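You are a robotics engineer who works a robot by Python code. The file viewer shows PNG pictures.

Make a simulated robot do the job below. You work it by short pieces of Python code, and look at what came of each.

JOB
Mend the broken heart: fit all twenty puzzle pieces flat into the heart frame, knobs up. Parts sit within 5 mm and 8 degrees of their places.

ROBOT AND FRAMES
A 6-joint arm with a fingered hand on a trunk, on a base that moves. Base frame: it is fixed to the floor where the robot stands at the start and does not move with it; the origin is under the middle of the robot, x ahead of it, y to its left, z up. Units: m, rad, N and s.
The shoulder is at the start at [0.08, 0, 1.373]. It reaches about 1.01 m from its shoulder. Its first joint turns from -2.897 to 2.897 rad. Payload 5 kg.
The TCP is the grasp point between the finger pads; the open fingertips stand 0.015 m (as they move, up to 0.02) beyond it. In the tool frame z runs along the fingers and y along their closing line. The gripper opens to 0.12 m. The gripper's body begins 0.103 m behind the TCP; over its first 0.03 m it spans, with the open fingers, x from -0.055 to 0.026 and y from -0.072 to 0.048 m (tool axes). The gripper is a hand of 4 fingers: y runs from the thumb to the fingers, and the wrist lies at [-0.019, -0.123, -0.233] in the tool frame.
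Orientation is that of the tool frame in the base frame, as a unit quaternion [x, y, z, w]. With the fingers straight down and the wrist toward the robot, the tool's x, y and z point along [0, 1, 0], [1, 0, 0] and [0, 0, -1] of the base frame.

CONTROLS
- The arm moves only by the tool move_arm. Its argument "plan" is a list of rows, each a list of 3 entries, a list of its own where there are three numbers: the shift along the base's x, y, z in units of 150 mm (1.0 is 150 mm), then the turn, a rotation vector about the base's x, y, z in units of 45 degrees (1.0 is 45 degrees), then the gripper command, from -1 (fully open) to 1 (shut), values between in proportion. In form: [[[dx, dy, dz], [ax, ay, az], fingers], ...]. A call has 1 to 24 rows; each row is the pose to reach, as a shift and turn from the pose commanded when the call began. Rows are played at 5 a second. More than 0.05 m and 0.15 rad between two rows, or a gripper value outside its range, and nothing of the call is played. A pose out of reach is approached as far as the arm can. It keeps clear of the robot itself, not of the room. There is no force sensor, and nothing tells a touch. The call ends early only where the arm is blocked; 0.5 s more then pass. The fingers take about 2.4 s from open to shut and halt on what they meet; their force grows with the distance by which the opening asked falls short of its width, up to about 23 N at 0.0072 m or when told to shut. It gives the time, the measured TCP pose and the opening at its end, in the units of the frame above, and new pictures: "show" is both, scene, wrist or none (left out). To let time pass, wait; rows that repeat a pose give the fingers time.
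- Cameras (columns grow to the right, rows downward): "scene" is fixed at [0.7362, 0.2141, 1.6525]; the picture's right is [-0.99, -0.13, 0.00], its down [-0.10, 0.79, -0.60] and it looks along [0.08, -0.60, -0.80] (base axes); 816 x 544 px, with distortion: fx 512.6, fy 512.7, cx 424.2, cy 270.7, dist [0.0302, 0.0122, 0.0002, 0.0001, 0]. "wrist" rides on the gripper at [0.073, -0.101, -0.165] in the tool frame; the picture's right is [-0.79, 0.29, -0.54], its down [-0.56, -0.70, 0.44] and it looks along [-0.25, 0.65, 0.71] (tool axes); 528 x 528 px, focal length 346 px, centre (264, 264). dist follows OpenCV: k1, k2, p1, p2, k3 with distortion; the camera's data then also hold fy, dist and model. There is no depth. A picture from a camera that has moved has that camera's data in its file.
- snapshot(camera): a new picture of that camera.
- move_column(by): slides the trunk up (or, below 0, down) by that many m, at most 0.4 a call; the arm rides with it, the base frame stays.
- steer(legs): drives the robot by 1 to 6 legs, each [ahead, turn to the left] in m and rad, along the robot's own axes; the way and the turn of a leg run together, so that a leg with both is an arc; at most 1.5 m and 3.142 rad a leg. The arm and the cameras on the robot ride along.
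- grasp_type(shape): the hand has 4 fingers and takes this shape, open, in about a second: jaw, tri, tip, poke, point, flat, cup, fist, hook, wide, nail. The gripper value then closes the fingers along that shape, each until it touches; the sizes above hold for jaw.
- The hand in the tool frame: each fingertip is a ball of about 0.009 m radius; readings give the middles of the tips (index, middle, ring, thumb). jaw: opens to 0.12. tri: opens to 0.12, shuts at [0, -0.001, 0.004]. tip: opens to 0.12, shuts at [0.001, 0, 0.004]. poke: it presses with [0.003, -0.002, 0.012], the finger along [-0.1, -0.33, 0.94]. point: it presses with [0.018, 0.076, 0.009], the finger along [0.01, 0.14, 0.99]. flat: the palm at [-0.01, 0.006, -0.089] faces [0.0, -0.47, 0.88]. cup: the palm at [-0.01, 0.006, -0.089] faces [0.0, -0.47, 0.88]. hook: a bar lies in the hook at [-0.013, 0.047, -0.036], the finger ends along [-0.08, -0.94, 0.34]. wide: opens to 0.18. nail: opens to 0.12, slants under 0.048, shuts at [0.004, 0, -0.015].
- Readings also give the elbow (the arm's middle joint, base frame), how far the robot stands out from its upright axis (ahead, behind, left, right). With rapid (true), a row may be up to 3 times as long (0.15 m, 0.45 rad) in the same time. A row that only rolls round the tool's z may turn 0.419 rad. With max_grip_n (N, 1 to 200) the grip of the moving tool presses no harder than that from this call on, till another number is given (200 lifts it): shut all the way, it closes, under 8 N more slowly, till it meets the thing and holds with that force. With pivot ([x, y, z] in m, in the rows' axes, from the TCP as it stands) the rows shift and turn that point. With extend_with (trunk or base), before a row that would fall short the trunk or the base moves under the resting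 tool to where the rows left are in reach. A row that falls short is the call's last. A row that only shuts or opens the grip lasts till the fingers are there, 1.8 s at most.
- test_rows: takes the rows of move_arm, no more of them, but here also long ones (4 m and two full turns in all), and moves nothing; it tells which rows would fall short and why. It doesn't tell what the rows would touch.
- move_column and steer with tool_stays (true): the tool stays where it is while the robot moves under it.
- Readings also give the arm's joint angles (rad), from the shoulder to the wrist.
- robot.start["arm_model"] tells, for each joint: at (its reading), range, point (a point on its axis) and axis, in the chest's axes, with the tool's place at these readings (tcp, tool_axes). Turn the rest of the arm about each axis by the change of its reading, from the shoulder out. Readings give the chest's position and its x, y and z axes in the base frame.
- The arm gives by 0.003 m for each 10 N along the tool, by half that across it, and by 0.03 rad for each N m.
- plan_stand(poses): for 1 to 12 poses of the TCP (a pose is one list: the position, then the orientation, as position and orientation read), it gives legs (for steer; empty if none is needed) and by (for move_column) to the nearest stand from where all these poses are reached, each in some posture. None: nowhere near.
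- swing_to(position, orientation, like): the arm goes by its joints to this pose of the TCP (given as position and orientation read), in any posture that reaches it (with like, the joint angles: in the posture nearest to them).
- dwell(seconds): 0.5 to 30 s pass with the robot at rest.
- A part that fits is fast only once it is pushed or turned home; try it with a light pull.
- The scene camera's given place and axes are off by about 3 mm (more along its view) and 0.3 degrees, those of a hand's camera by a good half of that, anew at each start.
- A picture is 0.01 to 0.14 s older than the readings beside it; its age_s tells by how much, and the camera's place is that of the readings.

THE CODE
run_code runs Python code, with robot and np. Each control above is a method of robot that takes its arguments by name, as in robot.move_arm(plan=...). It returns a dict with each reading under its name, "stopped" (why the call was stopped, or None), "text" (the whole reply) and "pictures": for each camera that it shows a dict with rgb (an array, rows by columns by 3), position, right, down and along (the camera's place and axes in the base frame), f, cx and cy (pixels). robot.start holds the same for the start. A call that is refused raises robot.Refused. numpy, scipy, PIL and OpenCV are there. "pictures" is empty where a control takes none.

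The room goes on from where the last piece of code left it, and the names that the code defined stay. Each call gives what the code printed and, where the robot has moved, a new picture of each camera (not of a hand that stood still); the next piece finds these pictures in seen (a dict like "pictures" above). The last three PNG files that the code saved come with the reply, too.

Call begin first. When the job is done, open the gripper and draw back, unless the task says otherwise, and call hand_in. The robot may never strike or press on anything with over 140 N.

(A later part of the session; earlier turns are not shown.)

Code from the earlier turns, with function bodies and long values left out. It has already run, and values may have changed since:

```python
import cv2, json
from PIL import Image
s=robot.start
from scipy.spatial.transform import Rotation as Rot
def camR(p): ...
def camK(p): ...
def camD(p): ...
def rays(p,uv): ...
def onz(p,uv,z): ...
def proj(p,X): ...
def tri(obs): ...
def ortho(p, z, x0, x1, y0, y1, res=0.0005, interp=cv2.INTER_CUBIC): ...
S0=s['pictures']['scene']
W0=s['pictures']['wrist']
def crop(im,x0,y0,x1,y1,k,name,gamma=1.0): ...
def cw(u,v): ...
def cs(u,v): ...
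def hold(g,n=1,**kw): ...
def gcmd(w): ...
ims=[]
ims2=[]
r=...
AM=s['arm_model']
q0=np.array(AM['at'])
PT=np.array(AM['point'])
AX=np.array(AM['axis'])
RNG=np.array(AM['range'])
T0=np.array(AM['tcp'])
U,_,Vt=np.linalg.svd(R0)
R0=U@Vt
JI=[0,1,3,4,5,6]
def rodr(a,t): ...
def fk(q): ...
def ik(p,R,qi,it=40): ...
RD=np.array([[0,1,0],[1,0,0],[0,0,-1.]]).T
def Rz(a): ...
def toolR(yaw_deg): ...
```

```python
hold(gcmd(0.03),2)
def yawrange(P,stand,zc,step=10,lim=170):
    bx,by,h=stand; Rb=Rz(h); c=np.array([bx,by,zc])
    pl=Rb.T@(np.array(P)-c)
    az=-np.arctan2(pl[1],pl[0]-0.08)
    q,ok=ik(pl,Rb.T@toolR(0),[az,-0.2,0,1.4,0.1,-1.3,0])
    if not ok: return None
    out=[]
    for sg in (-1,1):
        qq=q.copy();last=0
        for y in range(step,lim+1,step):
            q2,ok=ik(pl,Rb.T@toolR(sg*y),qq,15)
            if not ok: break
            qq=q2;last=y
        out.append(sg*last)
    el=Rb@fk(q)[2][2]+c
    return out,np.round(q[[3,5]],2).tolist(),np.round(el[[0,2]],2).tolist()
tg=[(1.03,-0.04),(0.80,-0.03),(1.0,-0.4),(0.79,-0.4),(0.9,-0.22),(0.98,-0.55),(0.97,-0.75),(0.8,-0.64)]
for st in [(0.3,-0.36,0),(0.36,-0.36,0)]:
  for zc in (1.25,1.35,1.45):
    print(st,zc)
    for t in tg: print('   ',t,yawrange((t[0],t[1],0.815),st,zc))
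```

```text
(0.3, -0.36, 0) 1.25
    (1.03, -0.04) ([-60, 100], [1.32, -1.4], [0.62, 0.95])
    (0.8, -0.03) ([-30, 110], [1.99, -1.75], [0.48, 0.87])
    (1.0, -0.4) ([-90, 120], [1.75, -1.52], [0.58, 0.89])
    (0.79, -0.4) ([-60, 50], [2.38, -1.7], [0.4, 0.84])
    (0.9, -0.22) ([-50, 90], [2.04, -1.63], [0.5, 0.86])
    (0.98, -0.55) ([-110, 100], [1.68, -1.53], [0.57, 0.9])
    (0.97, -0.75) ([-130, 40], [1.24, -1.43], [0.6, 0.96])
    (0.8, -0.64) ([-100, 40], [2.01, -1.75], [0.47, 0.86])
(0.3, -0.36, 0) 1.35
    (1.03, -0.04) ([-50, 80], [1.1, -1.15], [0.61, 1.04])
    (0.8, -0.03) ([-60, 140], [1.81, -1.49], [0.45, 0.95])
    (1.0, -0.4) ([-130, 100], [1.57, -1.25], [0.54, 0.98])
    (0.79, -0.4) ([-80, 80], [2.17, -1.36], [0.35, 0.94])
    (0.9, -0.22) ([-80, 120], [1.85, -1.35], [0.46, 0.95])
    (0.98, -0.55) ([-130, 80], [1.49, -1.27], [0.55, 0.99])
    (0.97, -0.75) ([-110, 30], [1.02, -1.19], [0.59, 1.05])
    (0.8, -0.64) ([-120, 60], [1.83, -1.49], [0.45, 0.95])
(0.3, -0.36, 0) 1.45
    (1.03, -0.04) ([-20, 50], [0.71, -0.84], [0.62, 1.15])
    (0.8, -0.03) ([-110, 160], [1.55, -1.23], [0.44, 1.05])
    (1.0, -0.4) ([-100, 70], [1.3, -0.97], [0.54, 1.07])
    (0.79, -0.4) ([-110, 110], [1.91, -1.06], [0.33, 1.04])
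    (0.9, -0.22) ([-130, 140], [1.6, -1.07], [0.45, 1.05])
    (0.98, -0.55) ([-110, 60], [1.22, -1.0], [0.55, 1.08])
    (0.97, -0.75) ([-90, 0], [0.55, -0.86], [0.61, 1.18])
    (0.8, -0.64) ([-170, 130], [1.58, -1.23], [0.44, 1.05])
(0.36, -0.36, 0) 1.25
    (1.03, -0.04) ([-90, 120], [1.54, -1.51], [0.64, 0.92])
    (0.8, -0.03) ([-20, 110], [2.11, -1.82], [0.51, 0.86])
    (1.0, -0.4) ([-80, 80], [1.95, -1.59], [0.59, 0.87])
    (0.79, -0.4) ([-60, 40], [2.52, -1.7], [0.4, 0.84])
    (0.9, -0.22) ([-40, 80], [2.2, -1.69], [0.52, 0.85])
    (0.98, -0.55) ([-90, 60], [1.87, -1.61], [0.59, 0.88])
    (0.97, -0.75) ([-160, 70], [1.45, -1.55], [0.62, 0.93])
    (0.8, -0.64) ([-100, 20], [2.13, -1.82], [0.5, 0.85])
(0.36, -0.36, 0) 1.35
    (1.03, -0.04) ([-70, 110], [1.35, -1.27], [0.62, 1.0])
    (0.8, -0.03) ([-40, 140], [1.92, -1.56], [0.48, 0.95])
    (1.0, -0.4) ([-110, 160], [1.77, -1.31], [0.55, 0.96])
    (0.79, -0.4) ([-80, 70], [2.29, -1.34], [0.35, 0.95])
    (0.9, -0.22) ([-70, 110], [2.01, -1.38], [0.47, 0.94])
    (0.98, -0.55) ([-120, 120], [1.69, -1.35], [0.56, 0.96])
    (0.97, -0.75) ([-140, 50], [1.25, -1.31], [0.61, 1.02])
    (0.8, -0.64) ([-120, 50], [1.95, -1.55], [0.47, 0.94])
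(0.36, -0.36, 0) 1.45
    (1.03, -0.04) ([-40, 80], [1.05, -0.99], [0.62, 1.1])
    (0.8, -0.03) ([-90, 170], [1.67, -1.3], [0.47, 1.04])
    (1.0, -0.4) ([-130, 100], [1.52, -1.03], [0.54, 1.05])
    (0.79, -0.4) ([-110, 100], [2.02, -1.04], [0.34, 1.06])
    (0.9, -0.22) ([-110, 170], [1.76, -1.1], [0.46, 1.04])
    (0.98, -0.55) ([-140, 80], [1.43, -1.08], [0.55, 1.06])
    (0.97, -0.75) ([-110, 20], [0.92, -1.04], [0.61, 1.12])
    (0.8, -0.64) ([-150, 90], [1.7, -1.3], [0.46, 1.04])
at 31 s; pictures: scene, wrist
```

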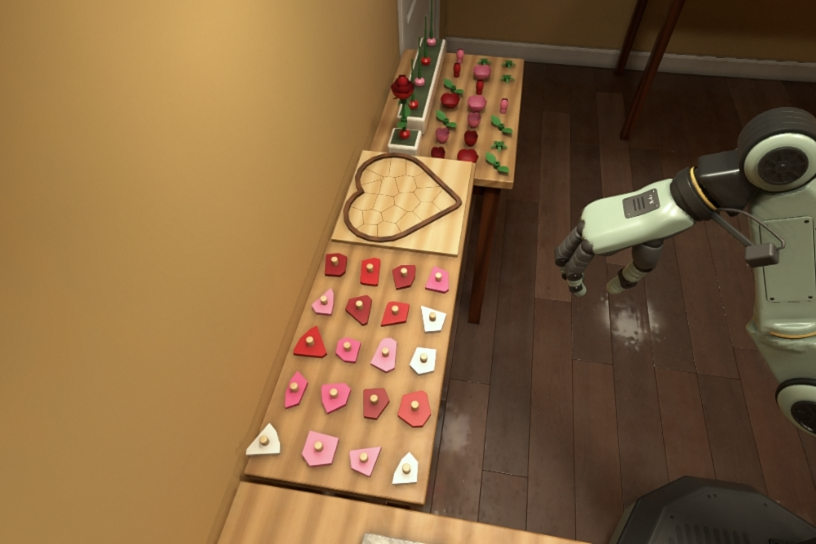

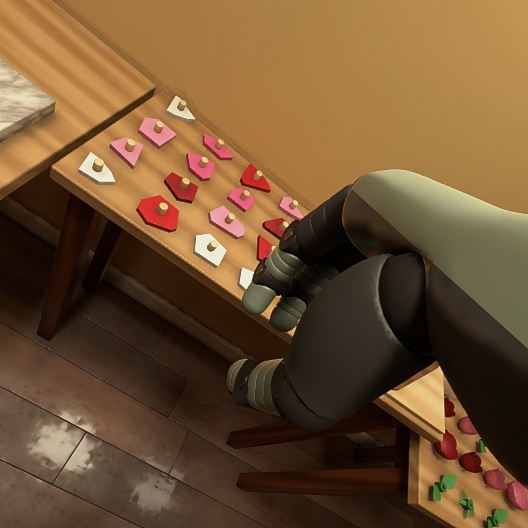

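```python
def snap(cam,n=1):
    ps=[robot.snapshot(camera=cam)['pictures'][cam] for i in range(n)]
    p=dict(ps[-1]); p['rgb']=np.clip(np.mean([q['rgb'].astype(float) for q in ps],0)+0.5,0,255).astype(np.uint8)
    return p
SREF=snap('scene',6)
print(onz(S0,[(585,543),(625,138),(622,73)],0.79),onz(S0,[(625,138),(622,73)],0.0))
r=robot.steer(legs=[[0,-1.13],[0.41,0],[0,1.13]])
print(r['text'])
```

```text
[[ 0.5165  0.0409  0.79  ]
 [ 0.3551 -0.9299  0.79  ]
 [ 0.3338 -1.2312  0.79  ]] [[ 0.0059 -1.9777  0.    ]
 [-0.0348 -2.555   0.    ]]
clock: 40.0
position: [0.7145, -0.6146, 1.063]
orientation: [0.711, 0.703, 0.001, 0.0]
width: 0.0294
shape: tri
fingertips: [[0.0113, 0.0234, 0.0054], [-0.0122, 0.0236, 0.0036], [-0.0334, -0.0087, -0.0655], [0.0014, -0.0246, 0.0024]]
joint angles: [0.642, 0.468, 0.0, 2.122, 0.41, -2.011, -0.354]
elbow: [0.4253, -0.5073, 1.028]
trunk travel left (down, up): [-0.653, 0.187]
robot x, y, heading: [0.1717, -0.3668, -0.012]
stands out: [0.618, 0.296, 0.338, 0.338]
chest position: [0.1707, -0.3714, 1.373]
chest axes: [[0.9999, -0.0104, 0.0], [0.0104, 0.9999, 0.0003], [0.0, -0.0003, 1.0]]
at 40 s; pictures: scene, wrist
```

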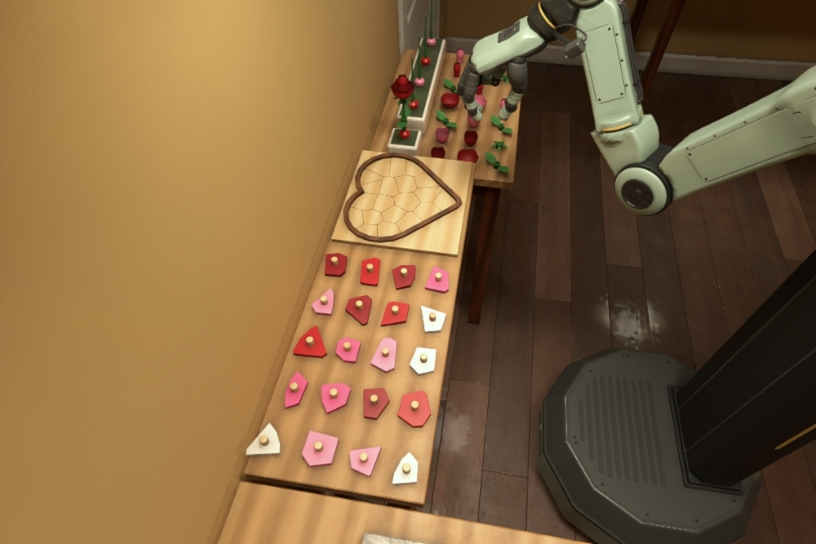

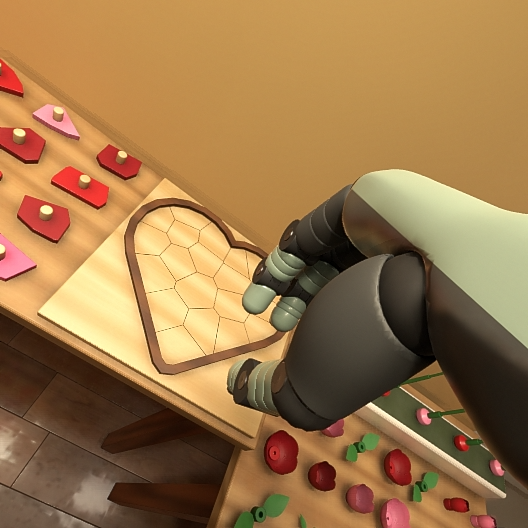

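```python
VIEWS=[]
print(onz(S0,[(540,440),(545,400),(610,350)],0.2))
r=robot.steer(legs=[[0.18,0]])
print(r['text'])
```

```text
[[ 0.474  -0.3224  0.2   ]
 [ 0.4578 -0.4442  0.2   ]
 [ 0.2516 -0.6392  0.2   ]]
clock: 42.2
position: [0.8942, -0.6171, 1.0635]
orientation: [0.711, 0.703, 0.001, 0.001]
width: 0.0294
shape: tri
fingertips: [[0.0113, 0.0234, 0.0054], [-0.0122, 0.0236, 0.0036], [-0.0334, -0.0087, -0.0655], [0.0014, -0.0246, 0.0024]]
joint angles: [0.642, 0.468, 0.0, 2.122, 0.41, -2.011, -0.354]
elbow: [0.6075, -0.5085, 1.026]
trunk travel left (down, up): [-0.653, 0.187]
robot x, y, heading: [0.3509, -0.3768, -0.009]
stands out: [0.617, 0.296, 0.338, 0.338]
chest position: [0.3497, -0.3734, 1.3737]
chest axes: [[0.9999, -0.0108, 0.0007], [0.0108, 0.9999, 0.0001], [-0.0007, -0.0001, 1.0]]
at 42 s; pictures: scene, wrist
```

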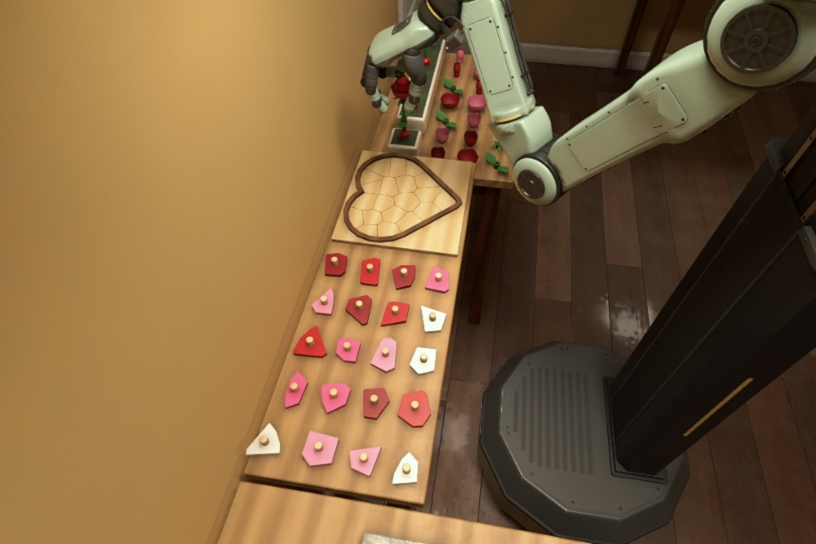

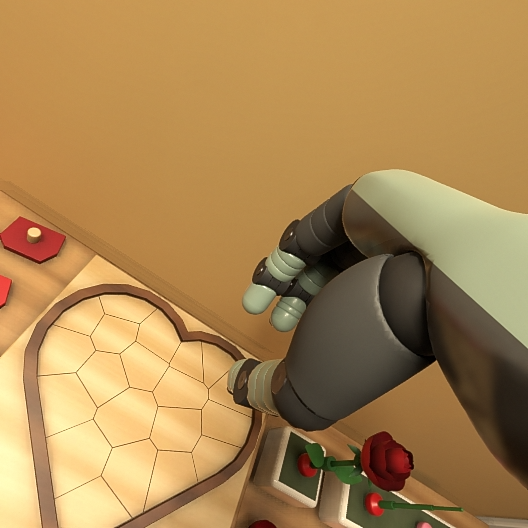

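```python
import pickle,time
Pw0=np.array(s['position']); 
# nominal camera mount from start reading
def poseof(r): return np.array(r['position']),Rot.from_quat(r['orientation']).as_matrix()
LAST=r
CMD=list(poseof(r)); G=[gcmd(0.03)]
def wallx(y): return 1.072+0.034*y
# rough hand hull (tool frame): centre, radius
HULL=[((0.011,0.024,0.004),0.01),((-0.012,0.024,0.004),0.01),((0.0,-0.025,0.003),0.01),
      ((0.012,0.045,-0.04),0.012),((-0.013,0.056,-0.04),0.012),((-0.04,0.038,-0.05),0.012),((0.015,0.03,-0.085),0.014),((-0.045,0.025,-0.09),0.014),
      ((0.0,-0.05,-0.09),0.027),((-0.019,-0.07,-0.16),0.045),((-0.019,-0.123,-0.233),0.07),((0.08,-0.112,-0.178),0.03)]
HC=np.array([h[0] for h in HULL]);HR=np.array([h[1] for h in HULL])
def wallgap(p,R):
    X=HC@R.T+p
    return float(np.min(wallx(X[:,1])-X[:,0]-HR))
def path(p0,R0_,p1,R1,v=0.03,w=0.1):
    rv=Rot.from_matrix(R1@R0_.T).as_rotvec()
    n=int(max(1,np.ceil(np.linalg.norm(p1-p0)/v-1e-6),np.ceil(np.linalg.norm(rv)/w-1e-6)))
    return [(p0+(p1-p0)*(i/n),Rot.from_rotvec(rv*i/n).as_matrix()@R0_) for i in range(1,n+1)]
def rows_of(ps,base,g):
    return [[((p-base[0])/0.15).tolist(),(Rot.from_matrix(R@base[1].T).as_rotvec()/(np.pi/4)).tolist(),float(g)] for p,R in ps]
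def play(ps,show='none',mingap=0.006,**kw):
    global LAST
    gap=min(wallgap(*x) for x in ps)
    assert gap>mingap,('wall',gap)
    for i in range(0,len(ps),24):
        ch=ps[i:i+24]; last=i+24>=len(ps)
        r=robot.move_arm(plan=rows_of(ch,CMD,G[0]),show=show if last else 'none',**kw)
        LAST=r
        if r['stopped']:
            print(r['text']); CMD[0],CMD[1]=poseof(r); raise RuntimeError('stopped: '+str(r['stopped']))
        CMD[0],CMD[1]=ch[-1][0].copy(),ch[-1][1].copy()
    return r
def go(p,R=None,v=0.03,w=0.1,show='none',settle=0,**kw):
    p=np.array(p,float)
    if R is None: R=CMD[1]
    elif np.isscalar(R): R=toolR(R)
    ps=path(CMD[0],CMD[1],p,R,v,w); ps+= [ps[-1]]*settle
    return play(ps,show,**kw)
def err(r=None):
    r=r or LAST; p,R=poseof(r)
    return np.round((p-CMD[0])*1000,1),np.round(np.degrees(Rot.from_matrix(R@CMD[1].T).as_rotvec()),2)
def view(tag=''):
    r=robot.snapshot(camera='wrist'); p=dict(r['pictures']['wrist']); p['tag']=tag
    p['tcp']=r.get('position',LAST['position']); p['quat']=r.get('orientation',LAST['orientation']); p['tips']=r.get('fingertips',LAST['fingertips'])
    VIEWS.append(p); return p
r=go([0.88,-0.64,0.95],0,settle=2); print(r['text']); print(err())
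print(robot.snapshot(camera='wrist').keys())
r=go([0.88,-0.70,0.90],0,settle=2); print(err()); p=view('heart')
```

```text
clock: 43.5
position: [0.8818, -0.6408, 0.9514]
orientation: [0.708, 0.706, 0.0, -0.001]
width: 0.0291
shape: tri
fingertips: [[0.0113, 0.0234, 0.0054], [-0.0122, 0.0236, 0.0036], [-0.0334, -0.0087, -0.0655], [0.0014, -0.0246, 0.0024]]
joint angles: [0.707, 0.281, 0.0, 1.993, 0.414, -1.742, -0.531]
elbow: [0.5446, -0.4717, 0.992]
joints allow a turn about the tool's z of: [1.745, -0.698]
trunk travel left (down, up): [-0.653, 0.187]
robot x, y, heading: [0.3509, -0.3768, -0.009]
stands out: [0.604, 0.296, 0.338, 0.338]
chest position: [0.352, -0.3738, 1.373]
chest axes: [[0.9999, -0.0108, -0.0002], [0.0108, 0.9999, 0.0001], [0.0002, -0.0001, 1.0]]
(array([ 1.8, -0.8,  1.4]), array([ 0.08,  0.08, -0.16]))
dict_keys(['stopped', 'text', 'taken', 'pictures'])
(array([1.6, 1.1, 1.3]), array([-0.  ,  0.  , -0.16]))
at 45 s; pictures: scene, wrist
```

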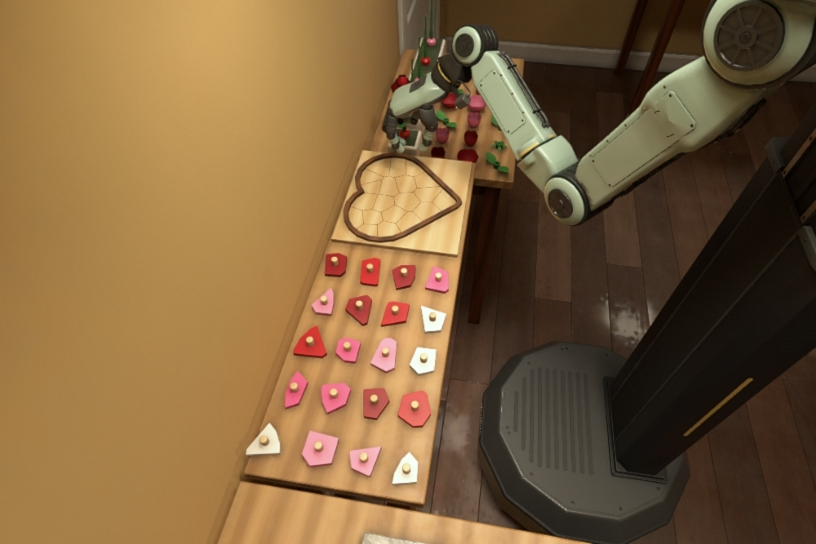

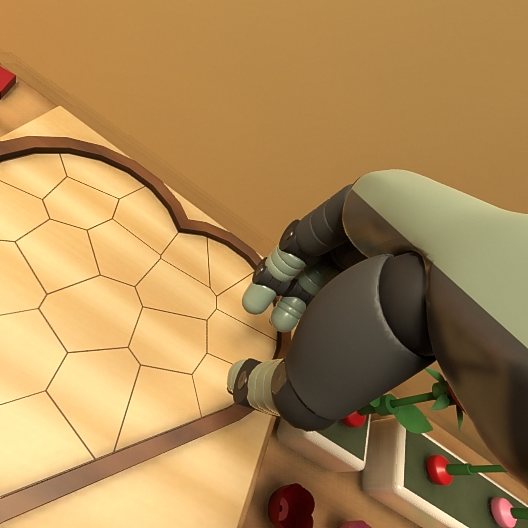

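```python
r=robot.snapshot(camera='wrist'); print(r['text'], r['taken'], {k:v for k,v in r['pictures']['wrist'].items() if k!='rgb'})
def look(x,y,z,yaw,tag=''):
    go([x,y,z],yaw,settle=3); e=err(); p=view(tag); p['err']=e; p['yaw']=yaw
    return p
for a in [(0.94,-0.72,0.90,0),(0.94,-0.72,0.90,-35),(0.94,-0.62,0.90,0),(0.94,-0.62,0.90,-50),(0.86,-0.62,0.90,-50),(0.84,-0.66,0.90,0),(0.86,-0.62,0.90,45),(0.92,-0.54,0.90,45)]:
    p=look(*a,tag='heart'); print(a,p['err'],LAST['joint angles'],LAST['chest position'])
def sheet(ps,name,k=0.5,nc=4):
    ims=[cv2.resize(p['rgb'] if isinstance(p,dict) else p,None,fx=k,fy=k,interpolation=cv2.INTER_AREA) for p in ps]
    while len(ims)%nc: ims.append(np.zeros_like(ims[0]))
    Image.fromarray(np.vstack([np.hstack(ims[i:i+nc]) for i in range(0,len(ims),nc)])).save(name)
sheet(VIEWS,'a.png',0.8,3)
```

```text
taken  {'position': array([ 0.778 , -0.6278,  1.0653]), 'right': array([ 0.2861, -0.7902,  0.5419]), 'down': array([-0.7006, -0.5584, -0.4443]), 'along': array([ 0.6536, -0.2526, -0.7134]), 'f': 345.9, 'cx': 264.0, 'cy': 264.0, 'age_s': 0.037}
(0.94, -0.72, 0.9, 0) (array([0.6, 1.6, 1.1]), array([-0.  ,  0.  , -0.16])) [0.745, 0.442, 0.0, 1.576, 0.426, -1.52, -0.665] [0.3515, -0.3737, 1.3729]
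(0.94, -0.72, 0.9, -35) (array([ 0.6, -0.1,  0.6]), array([-0.1 , -0.05,  0.03])) [0.621, 0.351, 0.0, 1.719, 0.012, -1.422, -0.019] [0.3518, -0.3739, 1.3729]
(0.94, -0.62, 0.9, 0) (array([ 1.3, -0.5, -0.4]), array([-0.16,  0.  ,  0.16])) [0.588, 0.297, 0.0, 1.803, 0.346, -1.543, -0.513] [0.3518, -0.3738, 1.3729]
(0.94, -0.62, 0.9, -50) (array([ 1.4, -0.5,  0.1]), array([-0.07, -0.15, -0.12])) [0.365, 0.248, 0.0, 1.874, -0.291, -1.538, 0.421] [0.3518, -0.3737, 1.3729]
(0.86, -0.62, 0.9, -50) (array([2.1, 1. , 0.3]), array([-0.07, -0.15, -0.12])) [0.443, 0.084, 0.0, 2.094, -0.246, -1.573, 0.342] [0.3521, -0.3738, 1.3729]
(0.84, -0.66, 0.9, 0) (array([2.6, 1.2, 0.5]), array([-0.,  0.,  0.])) [0.803, 0.185, 0.0, 1.963, 0.454, -1.66, -0.66] [0.3518, -0.3737, 1.3729]
(0.86, -0.62, 0.9, 45) (array([ 2.7, -0.9, -0.8]), array([-0.  , -0.  ,  0.08])) [0.759, 0.36, 0.0, 1.707, 0.703, -1.951, -1.25] [0.3518, -0.3739, 1.3729]
(0.92, -0.54, 0.9, 45) (array([ 0.9, -0.8, -0.3]), array([-0.15, -0.06,  0.08])) [0.56, 0.353, 0.0, 1.717, 0.654, -1.843, -1.101] [0.3517, -0.3739, 1.3729]
at 60 s; pictures: scene, wrist, a.png
```

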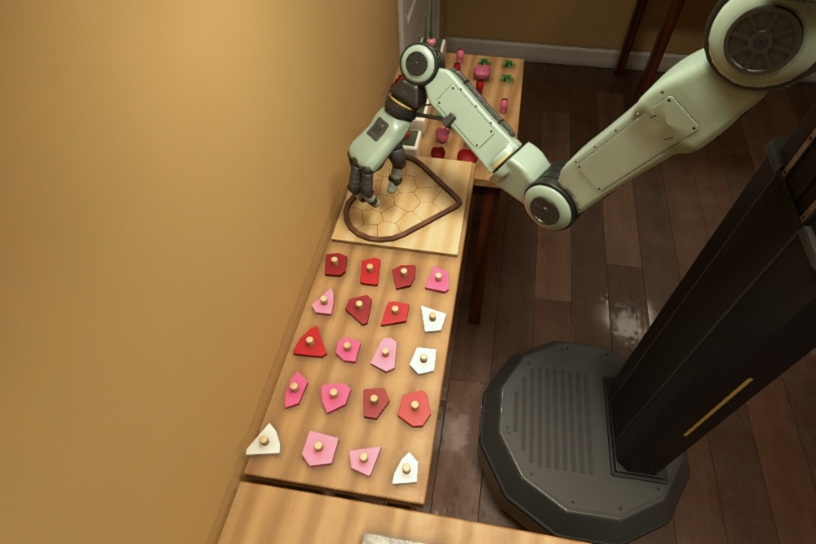

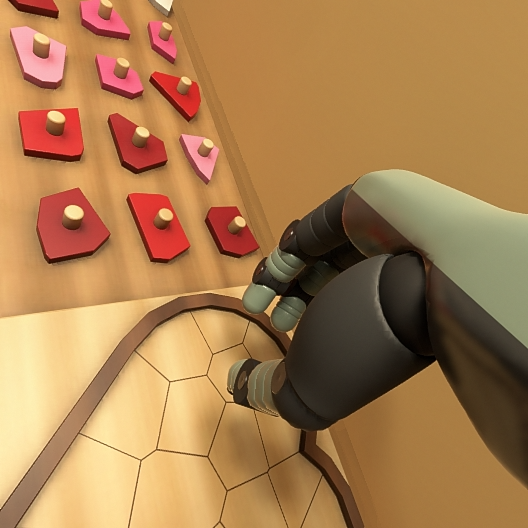

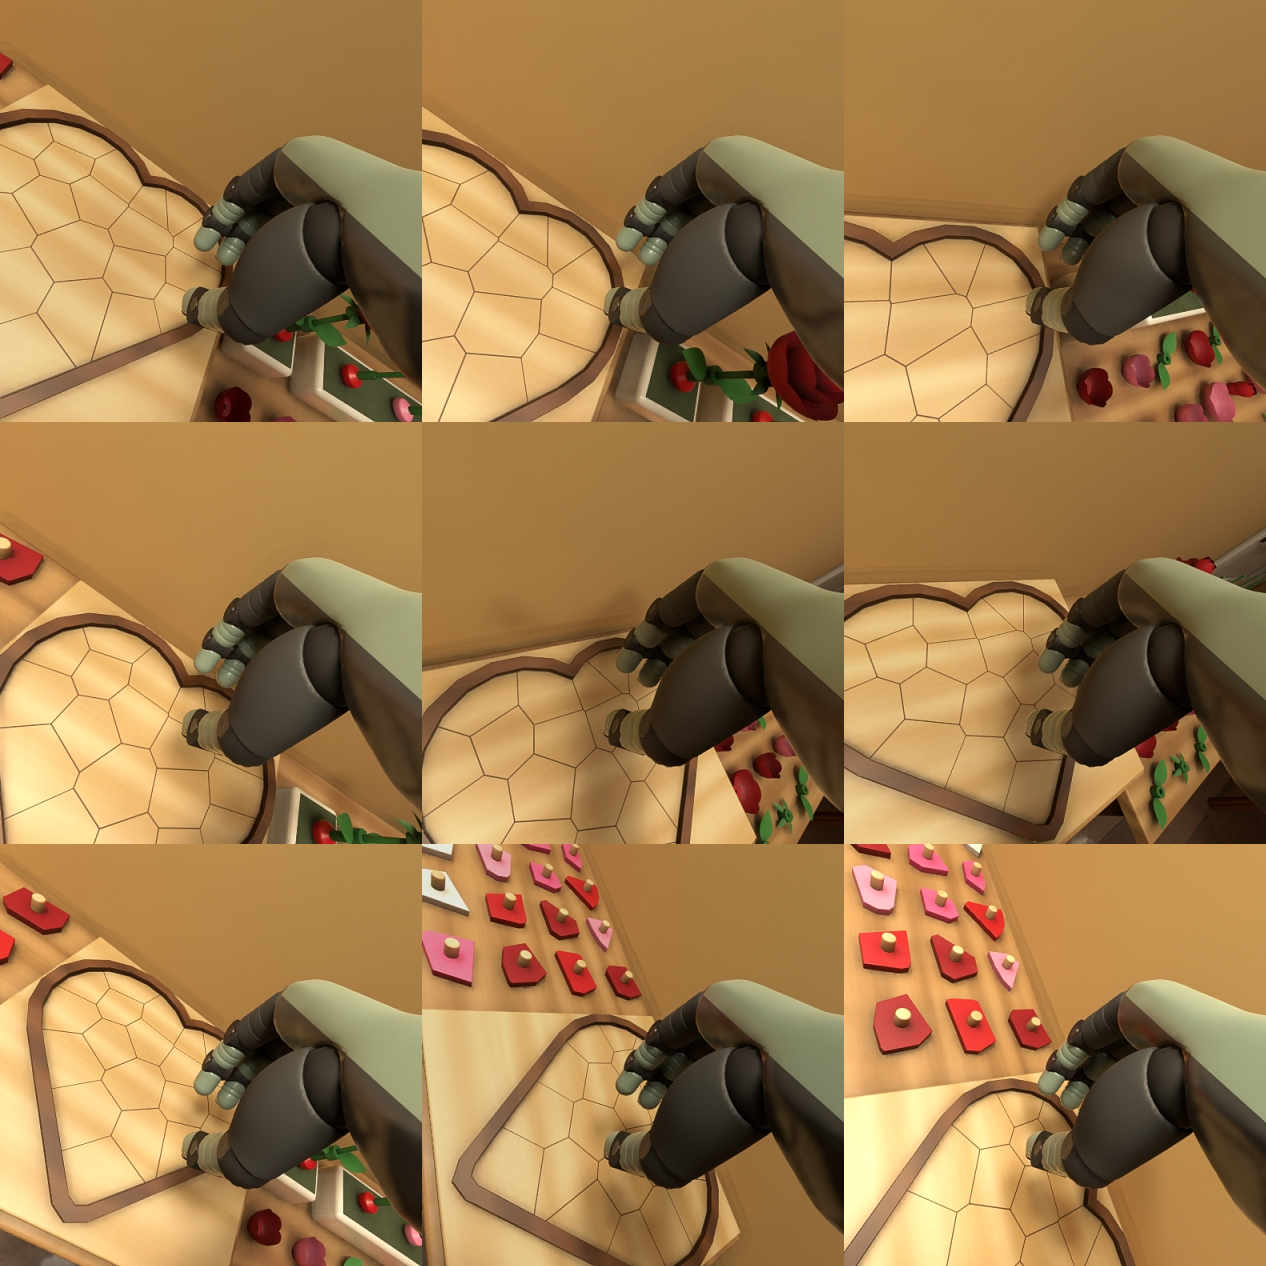

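```python
n0=len(VIEWS)
for a in [(0.95,-0.48,0.90,0),(0.86,-0.46,0.90,0),(0.86,-0.34,0.90,0),(0.96,-0.36,0.90,0),(0.96,-0.24,0.90,0),(0.86,-0.22,0.90,0),(0.86,-0.10,0.90,0),(0.97,-0.12,0.90,0),
          (0.97,-0.10,0.90,50),(0.90,-0.22,0.90,40),(0.96,-0.25,0.90,-45),(0.96,-0.45,0.90,-45)]:
    p=look(*a,tag='pcs'); print(a,p['err'],LAST['joint angles'],LAST['chest position'])
sheet(VIEWS[n0:],'a.png',0.7,4)
```

```text
(0.95, -0.48, 0.9, 0) (array([ 1.5, -1.1,  0.9]), array([0.08, 0.08, 0.32])) [0.297, 0.182, 0.0, 1.969, 0.185, -1.531, -0.258] [0.3517, -0.3738, 1.3729]
(0.86, -0.46, 0.9, 0) (array([ 1. , -0.4,  2.3]), array([ 0.  , -0.  ,  0.32])) [0.321, -0.026, 0.0, 2.227, 0.201, -1.585, -0.269] [0.3508, -0.3743, 1.3741]
(0.86, -0.34, 0.9, 0) (array([ 0.8,  0.3, -1.1]), array([0.08, 0.08, 0.32])) [-0.054, -0.073, 0.0, 2.272, -0.023, -1.555, 0.033] [0.3513, -0.3741, 1.3741]
(0.96, -0.36, 0.9, 0) (array([ 1.9,  0.1, -0.2]), array([0.08, 0.08, 0.32])) [0.003, 0.161, 0.0, 1.997, 0.012, -1.513, -0.016] [0.3505, -0.3739, 1.3734]
(0.96, -0.24, 0.9, 0) (array([1. , 1.2, 1.6]), array([0.08, 0.08, 0.32])) [-0.286, 0.194, 0.0, 1.953, -0.161, -1.52, 0.227] [0.3502, -0.3734, 1.3734]
(0.86, -0.22, 0.9, 0) (array([ 1.7,  0.2, -0.1]), array([0.08, 0.08, 0.32])) [-0.422, -0.002, 0.0, 2.197, -0.239, -1.59, 0.328] [0.3511, -0.3722, 1.3739]
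(0.86, -0.1, 0.9, 0) (array([2.2, 0.1, 0.6]), array([0.08, 0.08, 0.32])) [-0.7, 0.141, 0.0, 2.023, -0.391, -1.632, 0.555] [0.3515, -0.3717, 1.3739]
(0.97, -0.12, 0.9, 0) (array([ 1.7, -1.5, -0.1]), array([0.08, 0.08, 0.32])) [-0.52, 0.318, 0.0, 1.772, -0.295, -1.51, 0.436] [0.352, -0.3727, 1.3731]
(0.97, -0.1, 0.9, 50) (array([ 2. , -1.1,  1.6]), array([-0.  , -0.  ,  0.01])) [-0.347, 0.377, 0.0, 1.681, 0.312, -1.487, -0.469] [0.3517, -0.3726, 1.3731]
(0.9, -0.22, 0.9, 40) (array([1. , 0.1, 0.6]), array([-0.06,  0.15, -0.05])) [-0.166, 0.126, 0.0, 2.042, 0.316, -1.595, -0.442] [0.3511, -0.374, 1.3732]
(0.96, -0.25, 0.9, -45) (array([0.1, 0.2, 1.5]), array([ 0.3 , -0.12, -0.23])) [-0.442, 0.304, 0.0, 1.792, -0.614, -1.792, 0.986] [0.3512, -0.3739, 1.3732]
(0.96, -0.45, 0.9, -45) (array([ 0.9, -1.1,  1.5]), array([-0.06, -0.15, -0.08])) [-0.002, 0.206, 0.0, 1.932, -0.438, -1.637, 0.635] [0.3512, -0.3737, 1.3732]
at 84 s; pictures: scene, wrist, a.png
```

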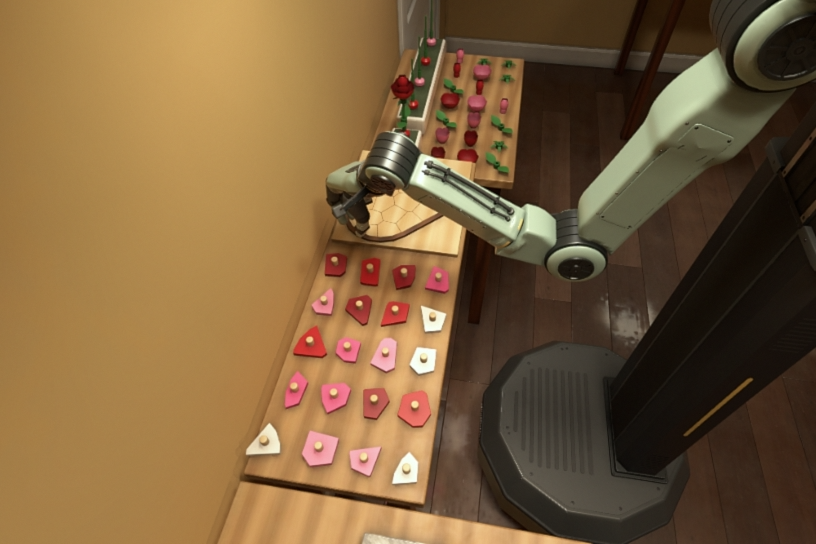

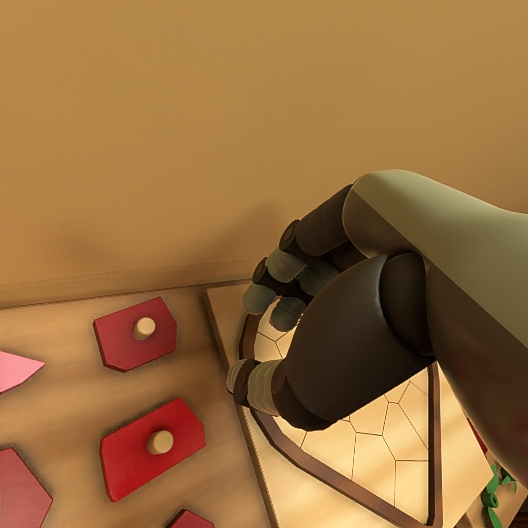

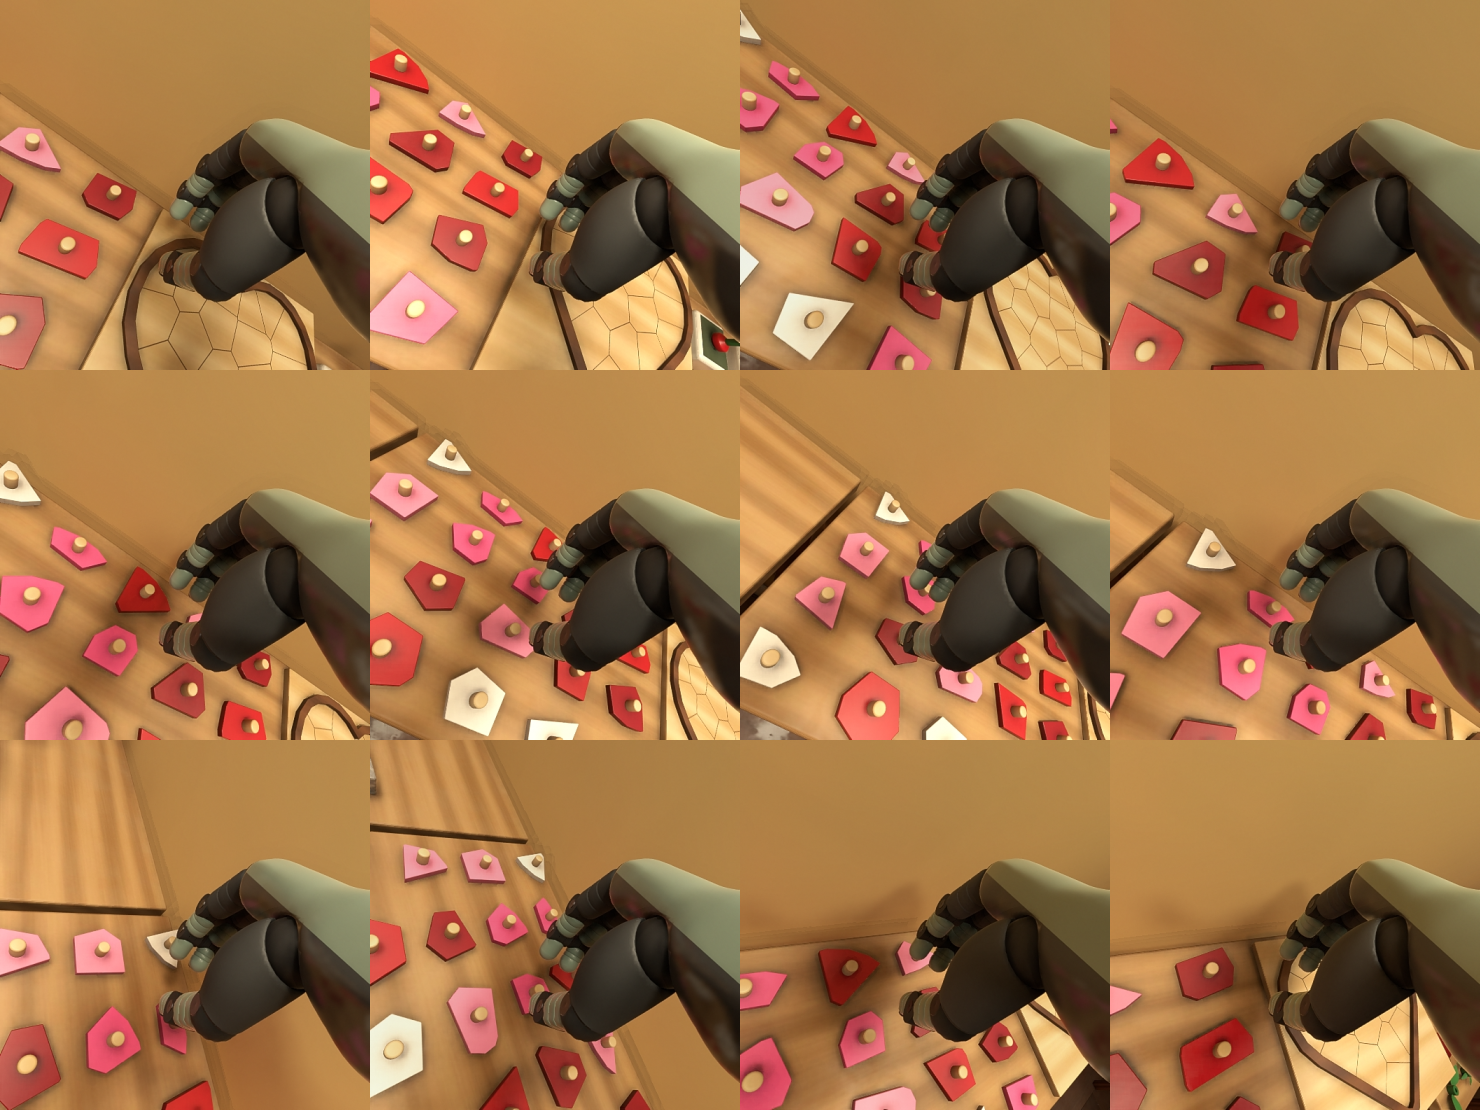

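```python
HM=np.zeros((528,528),np.uint8)
cv2.fillPoly(HM,[np.array([(528,205),(480,200),(440,178),(400,165),(365,168),(345,183),(300,215),(284,220),(274,248),(252,266),(248,285),(238,300),(243,316),(268,320),(272,334),(286,338),(282,356),(250,354),(230,358),(222,380),(228,400),(250,412),(275,420),(300,436),(335,432),(365,408),(432,366),(445,392),(490,455),(528,500)],np.int32)],1)
def orthom(p,z,box,res,mask=HM):
    o=ortho(p,z,*box,res=res)
    q=dict(p); q['rgb']=((1-mask)*255).astype(np.uint8) if p['rgb'].shape[0]==528 else np.full(p['rgb'].shape[:2],255,np.uint8)
    m=ortho(q,z,*box,res=res,interp=cv2.INTER_LINEAR)>250
    return o,m
def ridge(o,s=1.5):
    g=np.log(o.astype(np.float32).mean(2)+5)
    return cv2.GaussianBlur(g,(0,0),s*3)-cv2.GaussianBlur(g,(0,0),s)
HB=(0.74,1.04,-0.80,-0.48)
for z in np.arange(0.788,0.806,0.002):
    os_=[orthom(p,z,HB,0.001) for p in VIEWS[:9]]
    Rr=np.array([np.clip(ridge(o,1.0),0,0.06) for o,m in os_]); M=np.array([cv2.erode(m.astype(np.uint8),np.ones((9,9)))>0 for o,m in os_])
    mean=(Rr*M).sum(0)/np.maximum(M.sum(0),1)
    print(round(z,3),(mean[70:200,70:250]**2).sum())
```

```text
0.788 2.3467662539843714
0.79 2.407553907178309
0.792 2.4797645810052216
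0.794 2.555507787287312
0.796 2.6484445691637273
0.798 2.781465401250245
0.8 2.9360655937614903
0.802 3.173499898618919
0.804 3.506220205444705
0.806 4.008049611155865
at 84 s; pictures: none, as the robot has not moved
```

```python
best=(0,0)
for z in np.arange(0.804,0.818,0.001):
    os_=[orthom(p,z,HB,0.001) for p in VIEWS[:9]]
    Rr=np.array([np.clip(ridge(o,1.0),0,0.06) for o,m in os_]); M=np.array([cv2.erode(m.astype(np.uint8),np.ones((9,9)))>0 for o,m in os_])
    mean=(Rr*M).sum(0)/np.maximum(M.sum(0),1)
    sc=(mean[70:200,70:250]**2).sum(); print(round(z,3),sc); best=max(best,(sc,z))
ZB=best[1]
os_=[orthom(p,ZB,HB,0.00025) for p in VIEWS[:9]]
O=np.array([o for o,m in os_],np.float32); M=np.array([m for o,m in os_])[...,None]
mean=(O*M).sum(0)/np.maximum(M.sum(0),1)
Image.fromarray(mean.astype(np.uint8)).save('a.png')
Image.fromarray(os_[6][0]).save('b.png')
```

```text
0.804 3.506220205444705
0.805 3.7228330706773285
0.806 4.008049611155865
0.807 4.331142562891
0.808 4.700675275145011
0.809 5.062729689096578
0.81 5.441273018583123
0.811 5.74632035995557
0.812 6.011326281822095
0.813 6.145800480397922
0.814 6.105788564150821
0.815 5.92697857634532
0.816 5.651894315167137
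0.817 5.272945584181899
at 84 s; pictures: a.png, b.png
```

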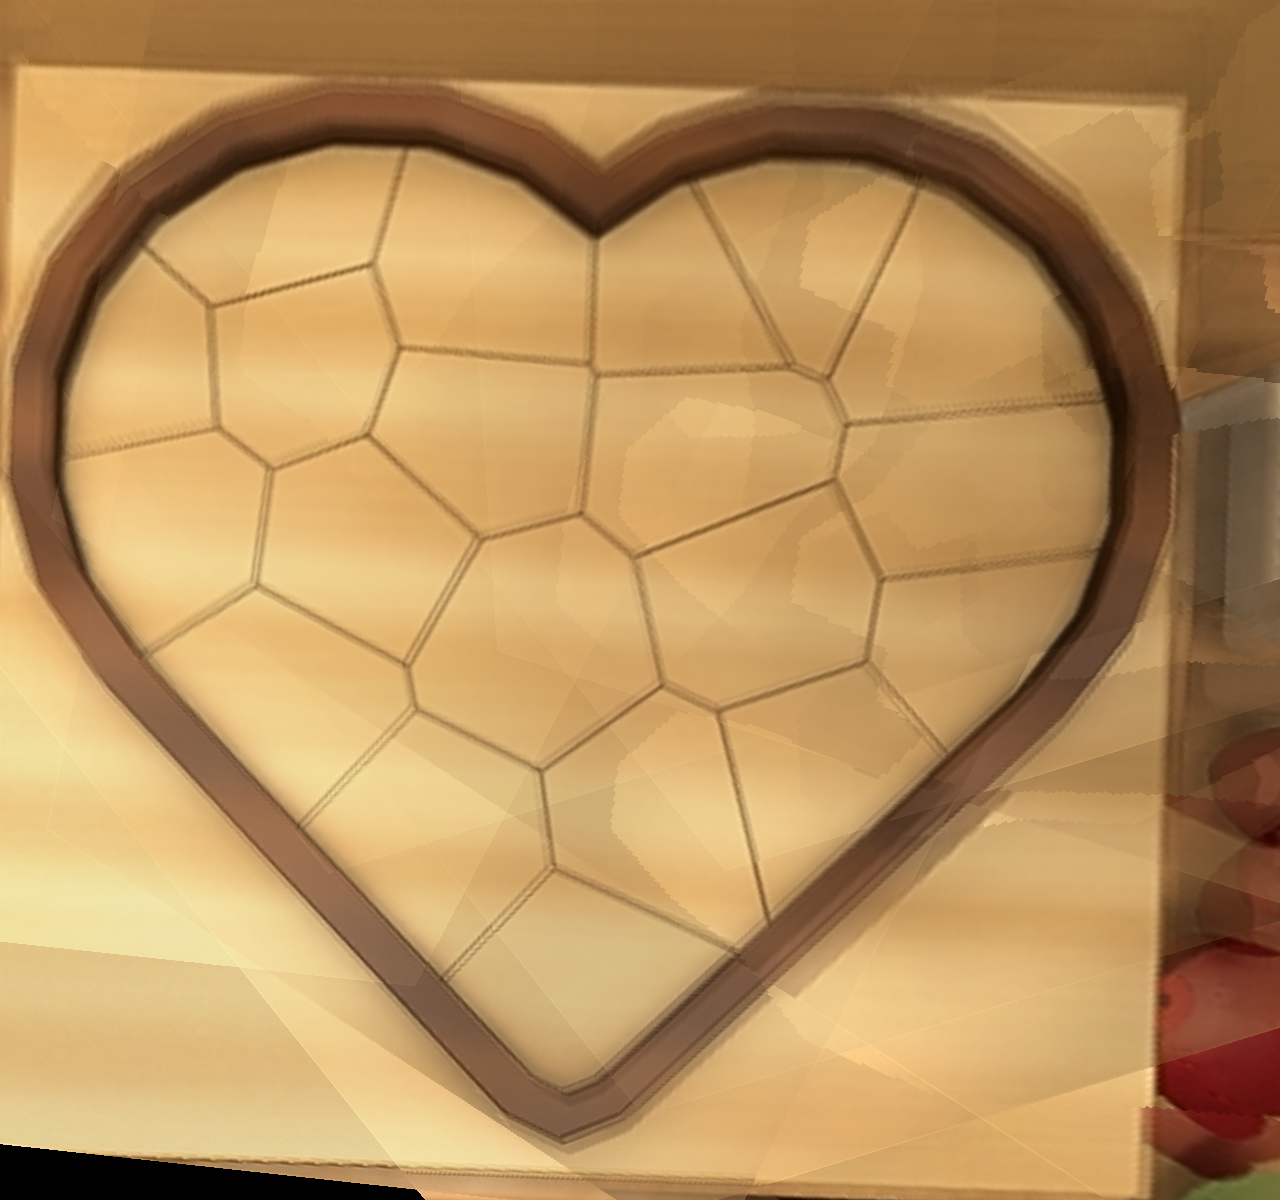

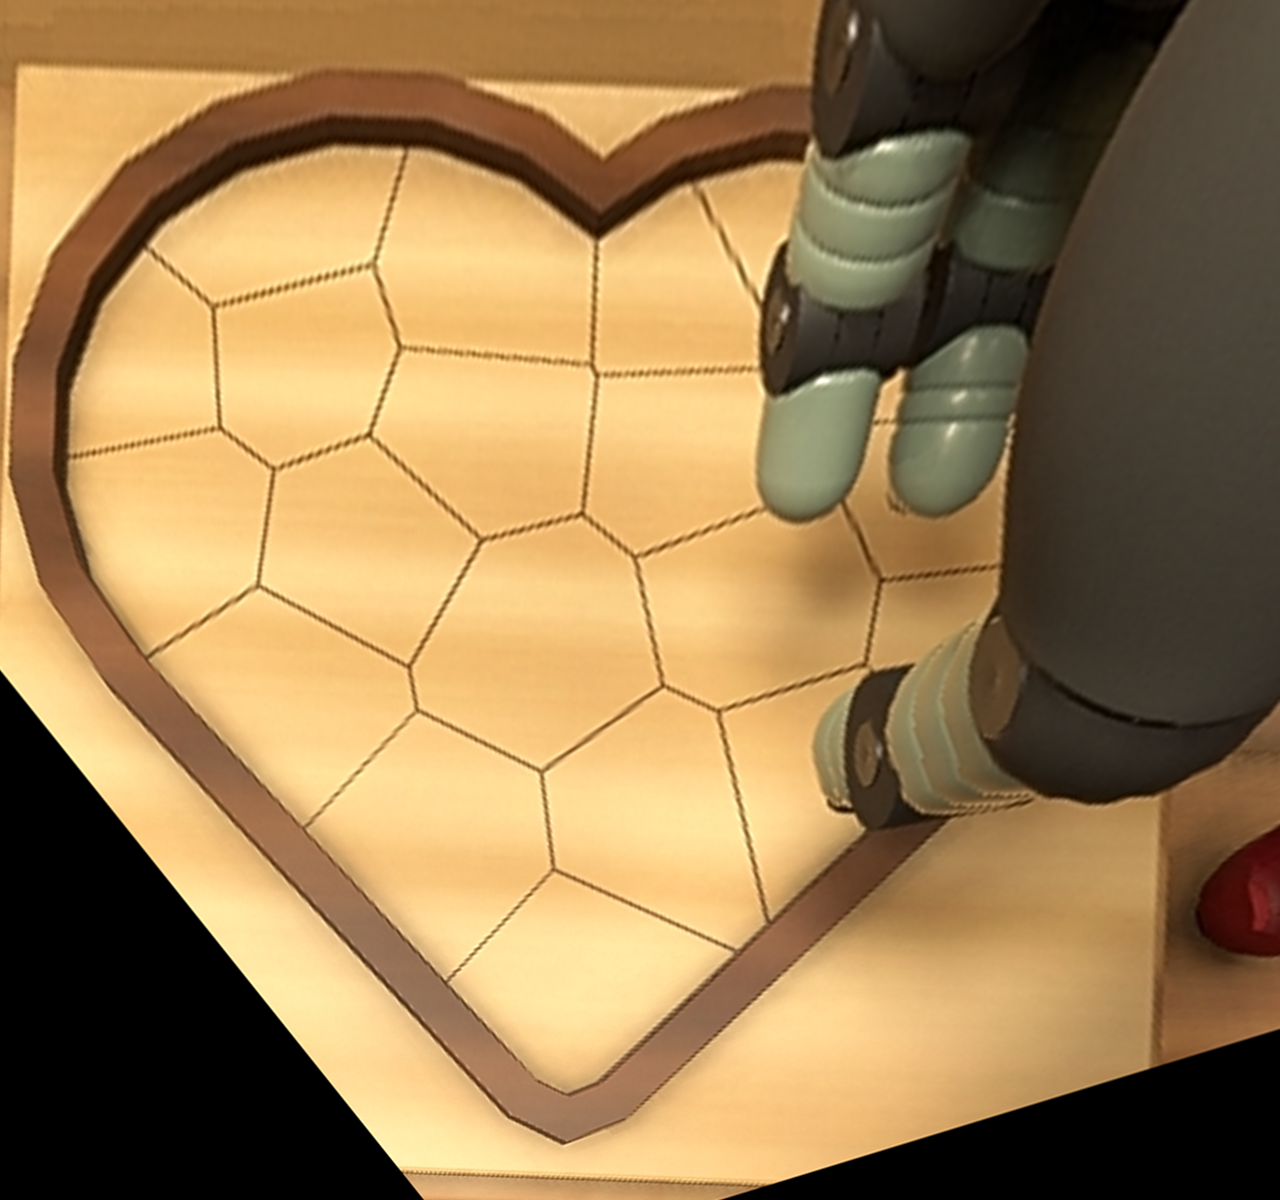

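```python
from scipy.optimize import least_squares
from scipy.ndimage import map_coordinates
ms=[]
for p in VIEWS:
    Rt=Rot.from_quat(p['quat']).as_matrix(); ms.append(np.r_[Rt.T@(p['position']-np.array(p['tcp'])),Rot.from_matrix(Rt.T@camR(p)).as_rotvec()])
ms=np.array(ms); print(ms.mean(0),ms.std(0))
MT0=ms.mean(0)[:3]; MR0=Rot.from_rotvec(ms.mean(0)[3:]).as_matrix()
VP=dict(a=(211,305),b=(373,264),c=(399,348),d=(370,435),e=(272,468),f=(217,429),g=(257,586),h=(409,664),i=(480,539),j=(582,513),k=(637,555),l=(662,686),m=(541,769),n=(416,710),o=(553,869),p=(719,711),q=(867,661),r=(881,578),s=(835,480),t=(846,424),u=(827,379),v=(793,366),w=(595,375),x=(591,364),
 A=(146,247),B=(404,150),C=(596,238),D=(694,184),E=(920,183),F=(1106,398),G=(1100,551),H=(946,752),I=(769,920),J=(738,953),K=(445,978),L=(303,825),M=(147,655),N=(66,457))
VN=list(VP); V0=np.array([(1.04-VP[k][1]*0.00025,-0.48-VP[k][0]*0.00025) for k in VN])
ED='ab bc cd de ef fa eg gh hi id ij jk kl lm mn nh mo lp pq qr rs sk st tu uv vw wj xc aA bB xC vD uE tF rG qH pI oJ oK nL gM fN'.split()
EI=np.array([(VN.index(e[0]),VN.index(e[1])) for e in ED])
def withpose(p,pos,Rc):
    q=dict(p); q['position']=pos; q['right'],q['down'],q['along']=Rc.T; return q
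def corr(p,he,dv=np.zeros(6)):
    # he: shift in camera axes, turn in camera axes ; dv: world shift / turn about tcp
    Rc=camR(p); pos=np.array(p['position'])+Rc@he[:3]; Rc=Rc@Rot.from_rotvec(he[3:]).as_matrix()
    Rd=Rot.from_rotvec(dv[3:]).as_matrix(); c=np.array(p.get('tcp',p['position']))
    return withpose(p,c+Rd@(pos-c)+dv[:3],Rd@Rc)
def gray(p):
    if 'lg' not in p: p['lg']=np.log(p['rgb'].astype(np.float32).mean(2)+5)
    return p['lg']
def inview(p,uv,mask,mg=6):
    h,w=p['rgb'].shape[:2]
    ok=(uv[:,0]>mg)&(uv[:,0]<w-1-mg)&(uv[:,1]>mg)&(uv[:,1]<h-1-mg)
    if mask is not None:
        ok&=mask[np.clip(uv[:,1],0,h-1).astype(int),np.clip(uv[:,0],0,w-1).astype(int)]==0
    return ok
def meas_lines(p,V,z,rad=4,mask=HM,step=0.006,skip=None,thr=0.04):
    g=gray(p); out=[]
    if mask is not None: mask=cv2.dilate(mask,np.ones((7,7)))
    for ei,(i,j) in enumerate(EI):
        L=np.linalg.norm(V[j]-V[i]); m0=0.005; m1=0.009 if VN[j].isupper() else 0.005
        if L<m0+m1: ts=np.array([0.5])
        else: ts=np.linspace(m0/L,1-m1/L,int((L-m0-m1)/step)+2)
        X=np.c_[V[i]+np.outer(ts,V[j]-V[i]),np.full(len(ts),z)]
        uv=proj(p,X); uv2=proj(p,X+np.r_[(V[j]-V[i])/L*0.002,0]); d=uv2-uv; 
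        ok=inview(p,uv,mask)
        if skip is not None: ok&=~skip(p,X)
        for u,dd in zip(uv[ok],d[ok]):
            n=np.array([-dd[1],dd[0]]);n/=np.linalg.norm(n)
            ss=np.arange(-rad-2,rad+2.01,0.25); tt=np.linspace(-1,1,7)
            P=u+ss[:,None,None]*n+tt[None,:,None]*dd
            pr=map_coordinates(g,[P[...,1],P[...,0]],order=1,mode='nearest').mean(1)
            pr=np.convolve(pr,np.array([1,2,3,2,1])/9,'same')
            rr=np.minimum(pr[:-16],pr[16:])-pr[8:-8]; r2=(pr[:-16]+pr[16:])/2-pr[8:-8]
            k=np.argmax(rr[2:-2])+2
            if rr[k]<thr: continue
            k=k-1+np.argmax(r2[k-1:k+2])
            if k<1 or k>len(r2)-2: continue
            den=r2[k-1]-2*r2[k]+r2[k+1]
            off=0.5*(r2[k-1]-r2[k+1])/den if den<0 else 0
            out.append((ei,*(u+n*(ss[8+k]+0.25*np.clip(off,-1,1)))))
    return np.array(out).reshape(-1,3)
def line_res(p,V,z,m):
    e=EI[m[:,0].astype(int)]
    X=onz(p,m[:,1:],z)[:,:2]
    d=V[e[:,1]]-V[e[:,0]]; d/=np.linalg.norm(d,axis=1,keepdims=True)
    r_=X-V[e[:,0]]
    return (r_[:,0]*d[:,1]-r_[:,1]*d[:,0])*1000
hv=[0,1,2,3,4,5,6,7,8,9,10,11,12,20]
he=np.zeros(6);DV=np.zeros((len(hv),6));V=V0.copy();z=ZB
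for it in range(2):
    MS=[meas_lines(corr(VIEWS[k],he,DV[n]),V,z,rad=5 if it==0 else 2) for n,k in enumerate(hv)]
    def unpack(x): return x[:6]*1e-3,x[6]*1e-3+ZB,x[7:7+6*len(hv)].reshape(-1,6)*1e-3,V0+x[7+6*len(hv):].reshape(-1,2)*1e-3
    def f(x):
        he,z,DV,V=unpack(x)
        rs=[line_res(corr(VIEWS[k],he,DV[n]),V,z,MS[n])/0.15 for n,k in enumerate(hv) if len(MS[n])]
        rs=np.concatenate(rs); rs=np.sign(rs)*np.sqrt(4*np.log1p(rs**2/4))
        return np.r_[rs,he[:3]/0.002,he[3:]/0.003,(DV[:,:3]/0.0009).ravel(),(DV[:,3:]/0.001).ravel(),(V-V0).ravel()/0.005]
    x0=np.r_[he*1e3,(z-ZB)*1e3,DV.ravel()*1e3,(V-V0).ravel()*1e3]
    sol=least_squares(f,x0,diff_step=None,max_nfev=25)
    he,z,DV,V=unpack(sol.x)
    print(it,he*1e3,z,[len(m) for m in MS])
C_=np.linalg.inv(sol.jac.T@sol.jac); print(np.sqrt(np.diag(C_))[:7])
for n,k in enumerate(hv):
    if len(MS[n]): print(k,np.round(DV[n]*1e3,2),VIEWS[k].get('err',[0])[0],np.round(np.median(np.abs(line_res(corr(VIEWS[k],he,DV[n]),V,z,MS[n]))),3))
```

```text
[ 0.0722 -0.1024 -0.1639 -0.609   0.8389  2.4534] [0.0012 0.0012 0.0008 0.0016 0.0014 0.0012]
0 [-0.8188 -0.2567 -0.4544  0.9436 -1.5246  0.5227] 0.811449486675999 [199, 126, 98, 160, 147, 184, 174, 127, 98, 103, 95, 141, 55, 57]
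1 [-0.807  -0.2512 -0.4522  0.9078 -1.6148  0.494 ] 0.8114323941604189 [199, 131, 98, 159, 147, 181, 172, 124, 97, 101, 95, 137, 59, 58]
[1.1678 0.9924 1.4737 0.929  0.7987 1.1701 2.0693]
0 [-0.06  0.07 -0.21  0.88  0.56 -0.6 ] 0 0.016
1 [-0.46  0.61  0.24 -0.32  0.21 -0.77] [0.6 1.6 1.1] 0.012
2 [ 0.62 -0.55 -0.06 -0.22  0.01  0.53] [ 0.6 -0.1  0.6] 0.014
3 [ 0.29  0.09 -0.12 -1.01  0.01  0.02] [ 1.3 -0.5 -0.4] 0.018
4 [ 0.2   0.26 -0.52 -0.21 -0.33 -1.55] [ 1.4 -0.5  0.1] 0.017
5 [-0.57 -0.68  0.76  0.69  1.54  1.67] [2.1 1.  0.3] 0.021
6 [-0.05  0.07  0.28 -1.08  0.99  1.74] [2.6 1.2 0.5] 0.015
7 [-0.53 -0.31 -1.12 -0.62 -0.42  0.53] [ 2.7 -0.9 -0.8] 0.019
8 [-0.41 -0.6   0.65  0.56 -0.41 -1.22] [ 0.9 -0.8 -0.3] 0.016
9 [ 0.35  0.32  0.61 -0.17 -0.72 -0.28] [ 1.5 -1.1  0.9] 0.018
10 [ 0.07  0.26  0.05  0.78 -0.8   0.19] [ 1.  -0.4  2.3] 0.042
11 [ 1.04 -0.03  0.12  1.13 -1.35  0.05] [ 0.8  0.3 -1.1] 0.043
12 [-1.11 -0.7  -0.23  0.44  0.1   0.33] [ 1.9  0.1 -0.2] 0.033
20 [ 0.28 -0.1  -0.46  1.02 -0.28 -0.56] [ 0.9 -1.1  1.5] 0.051
at 84 s; pictures: none, as the robot has not moved
```

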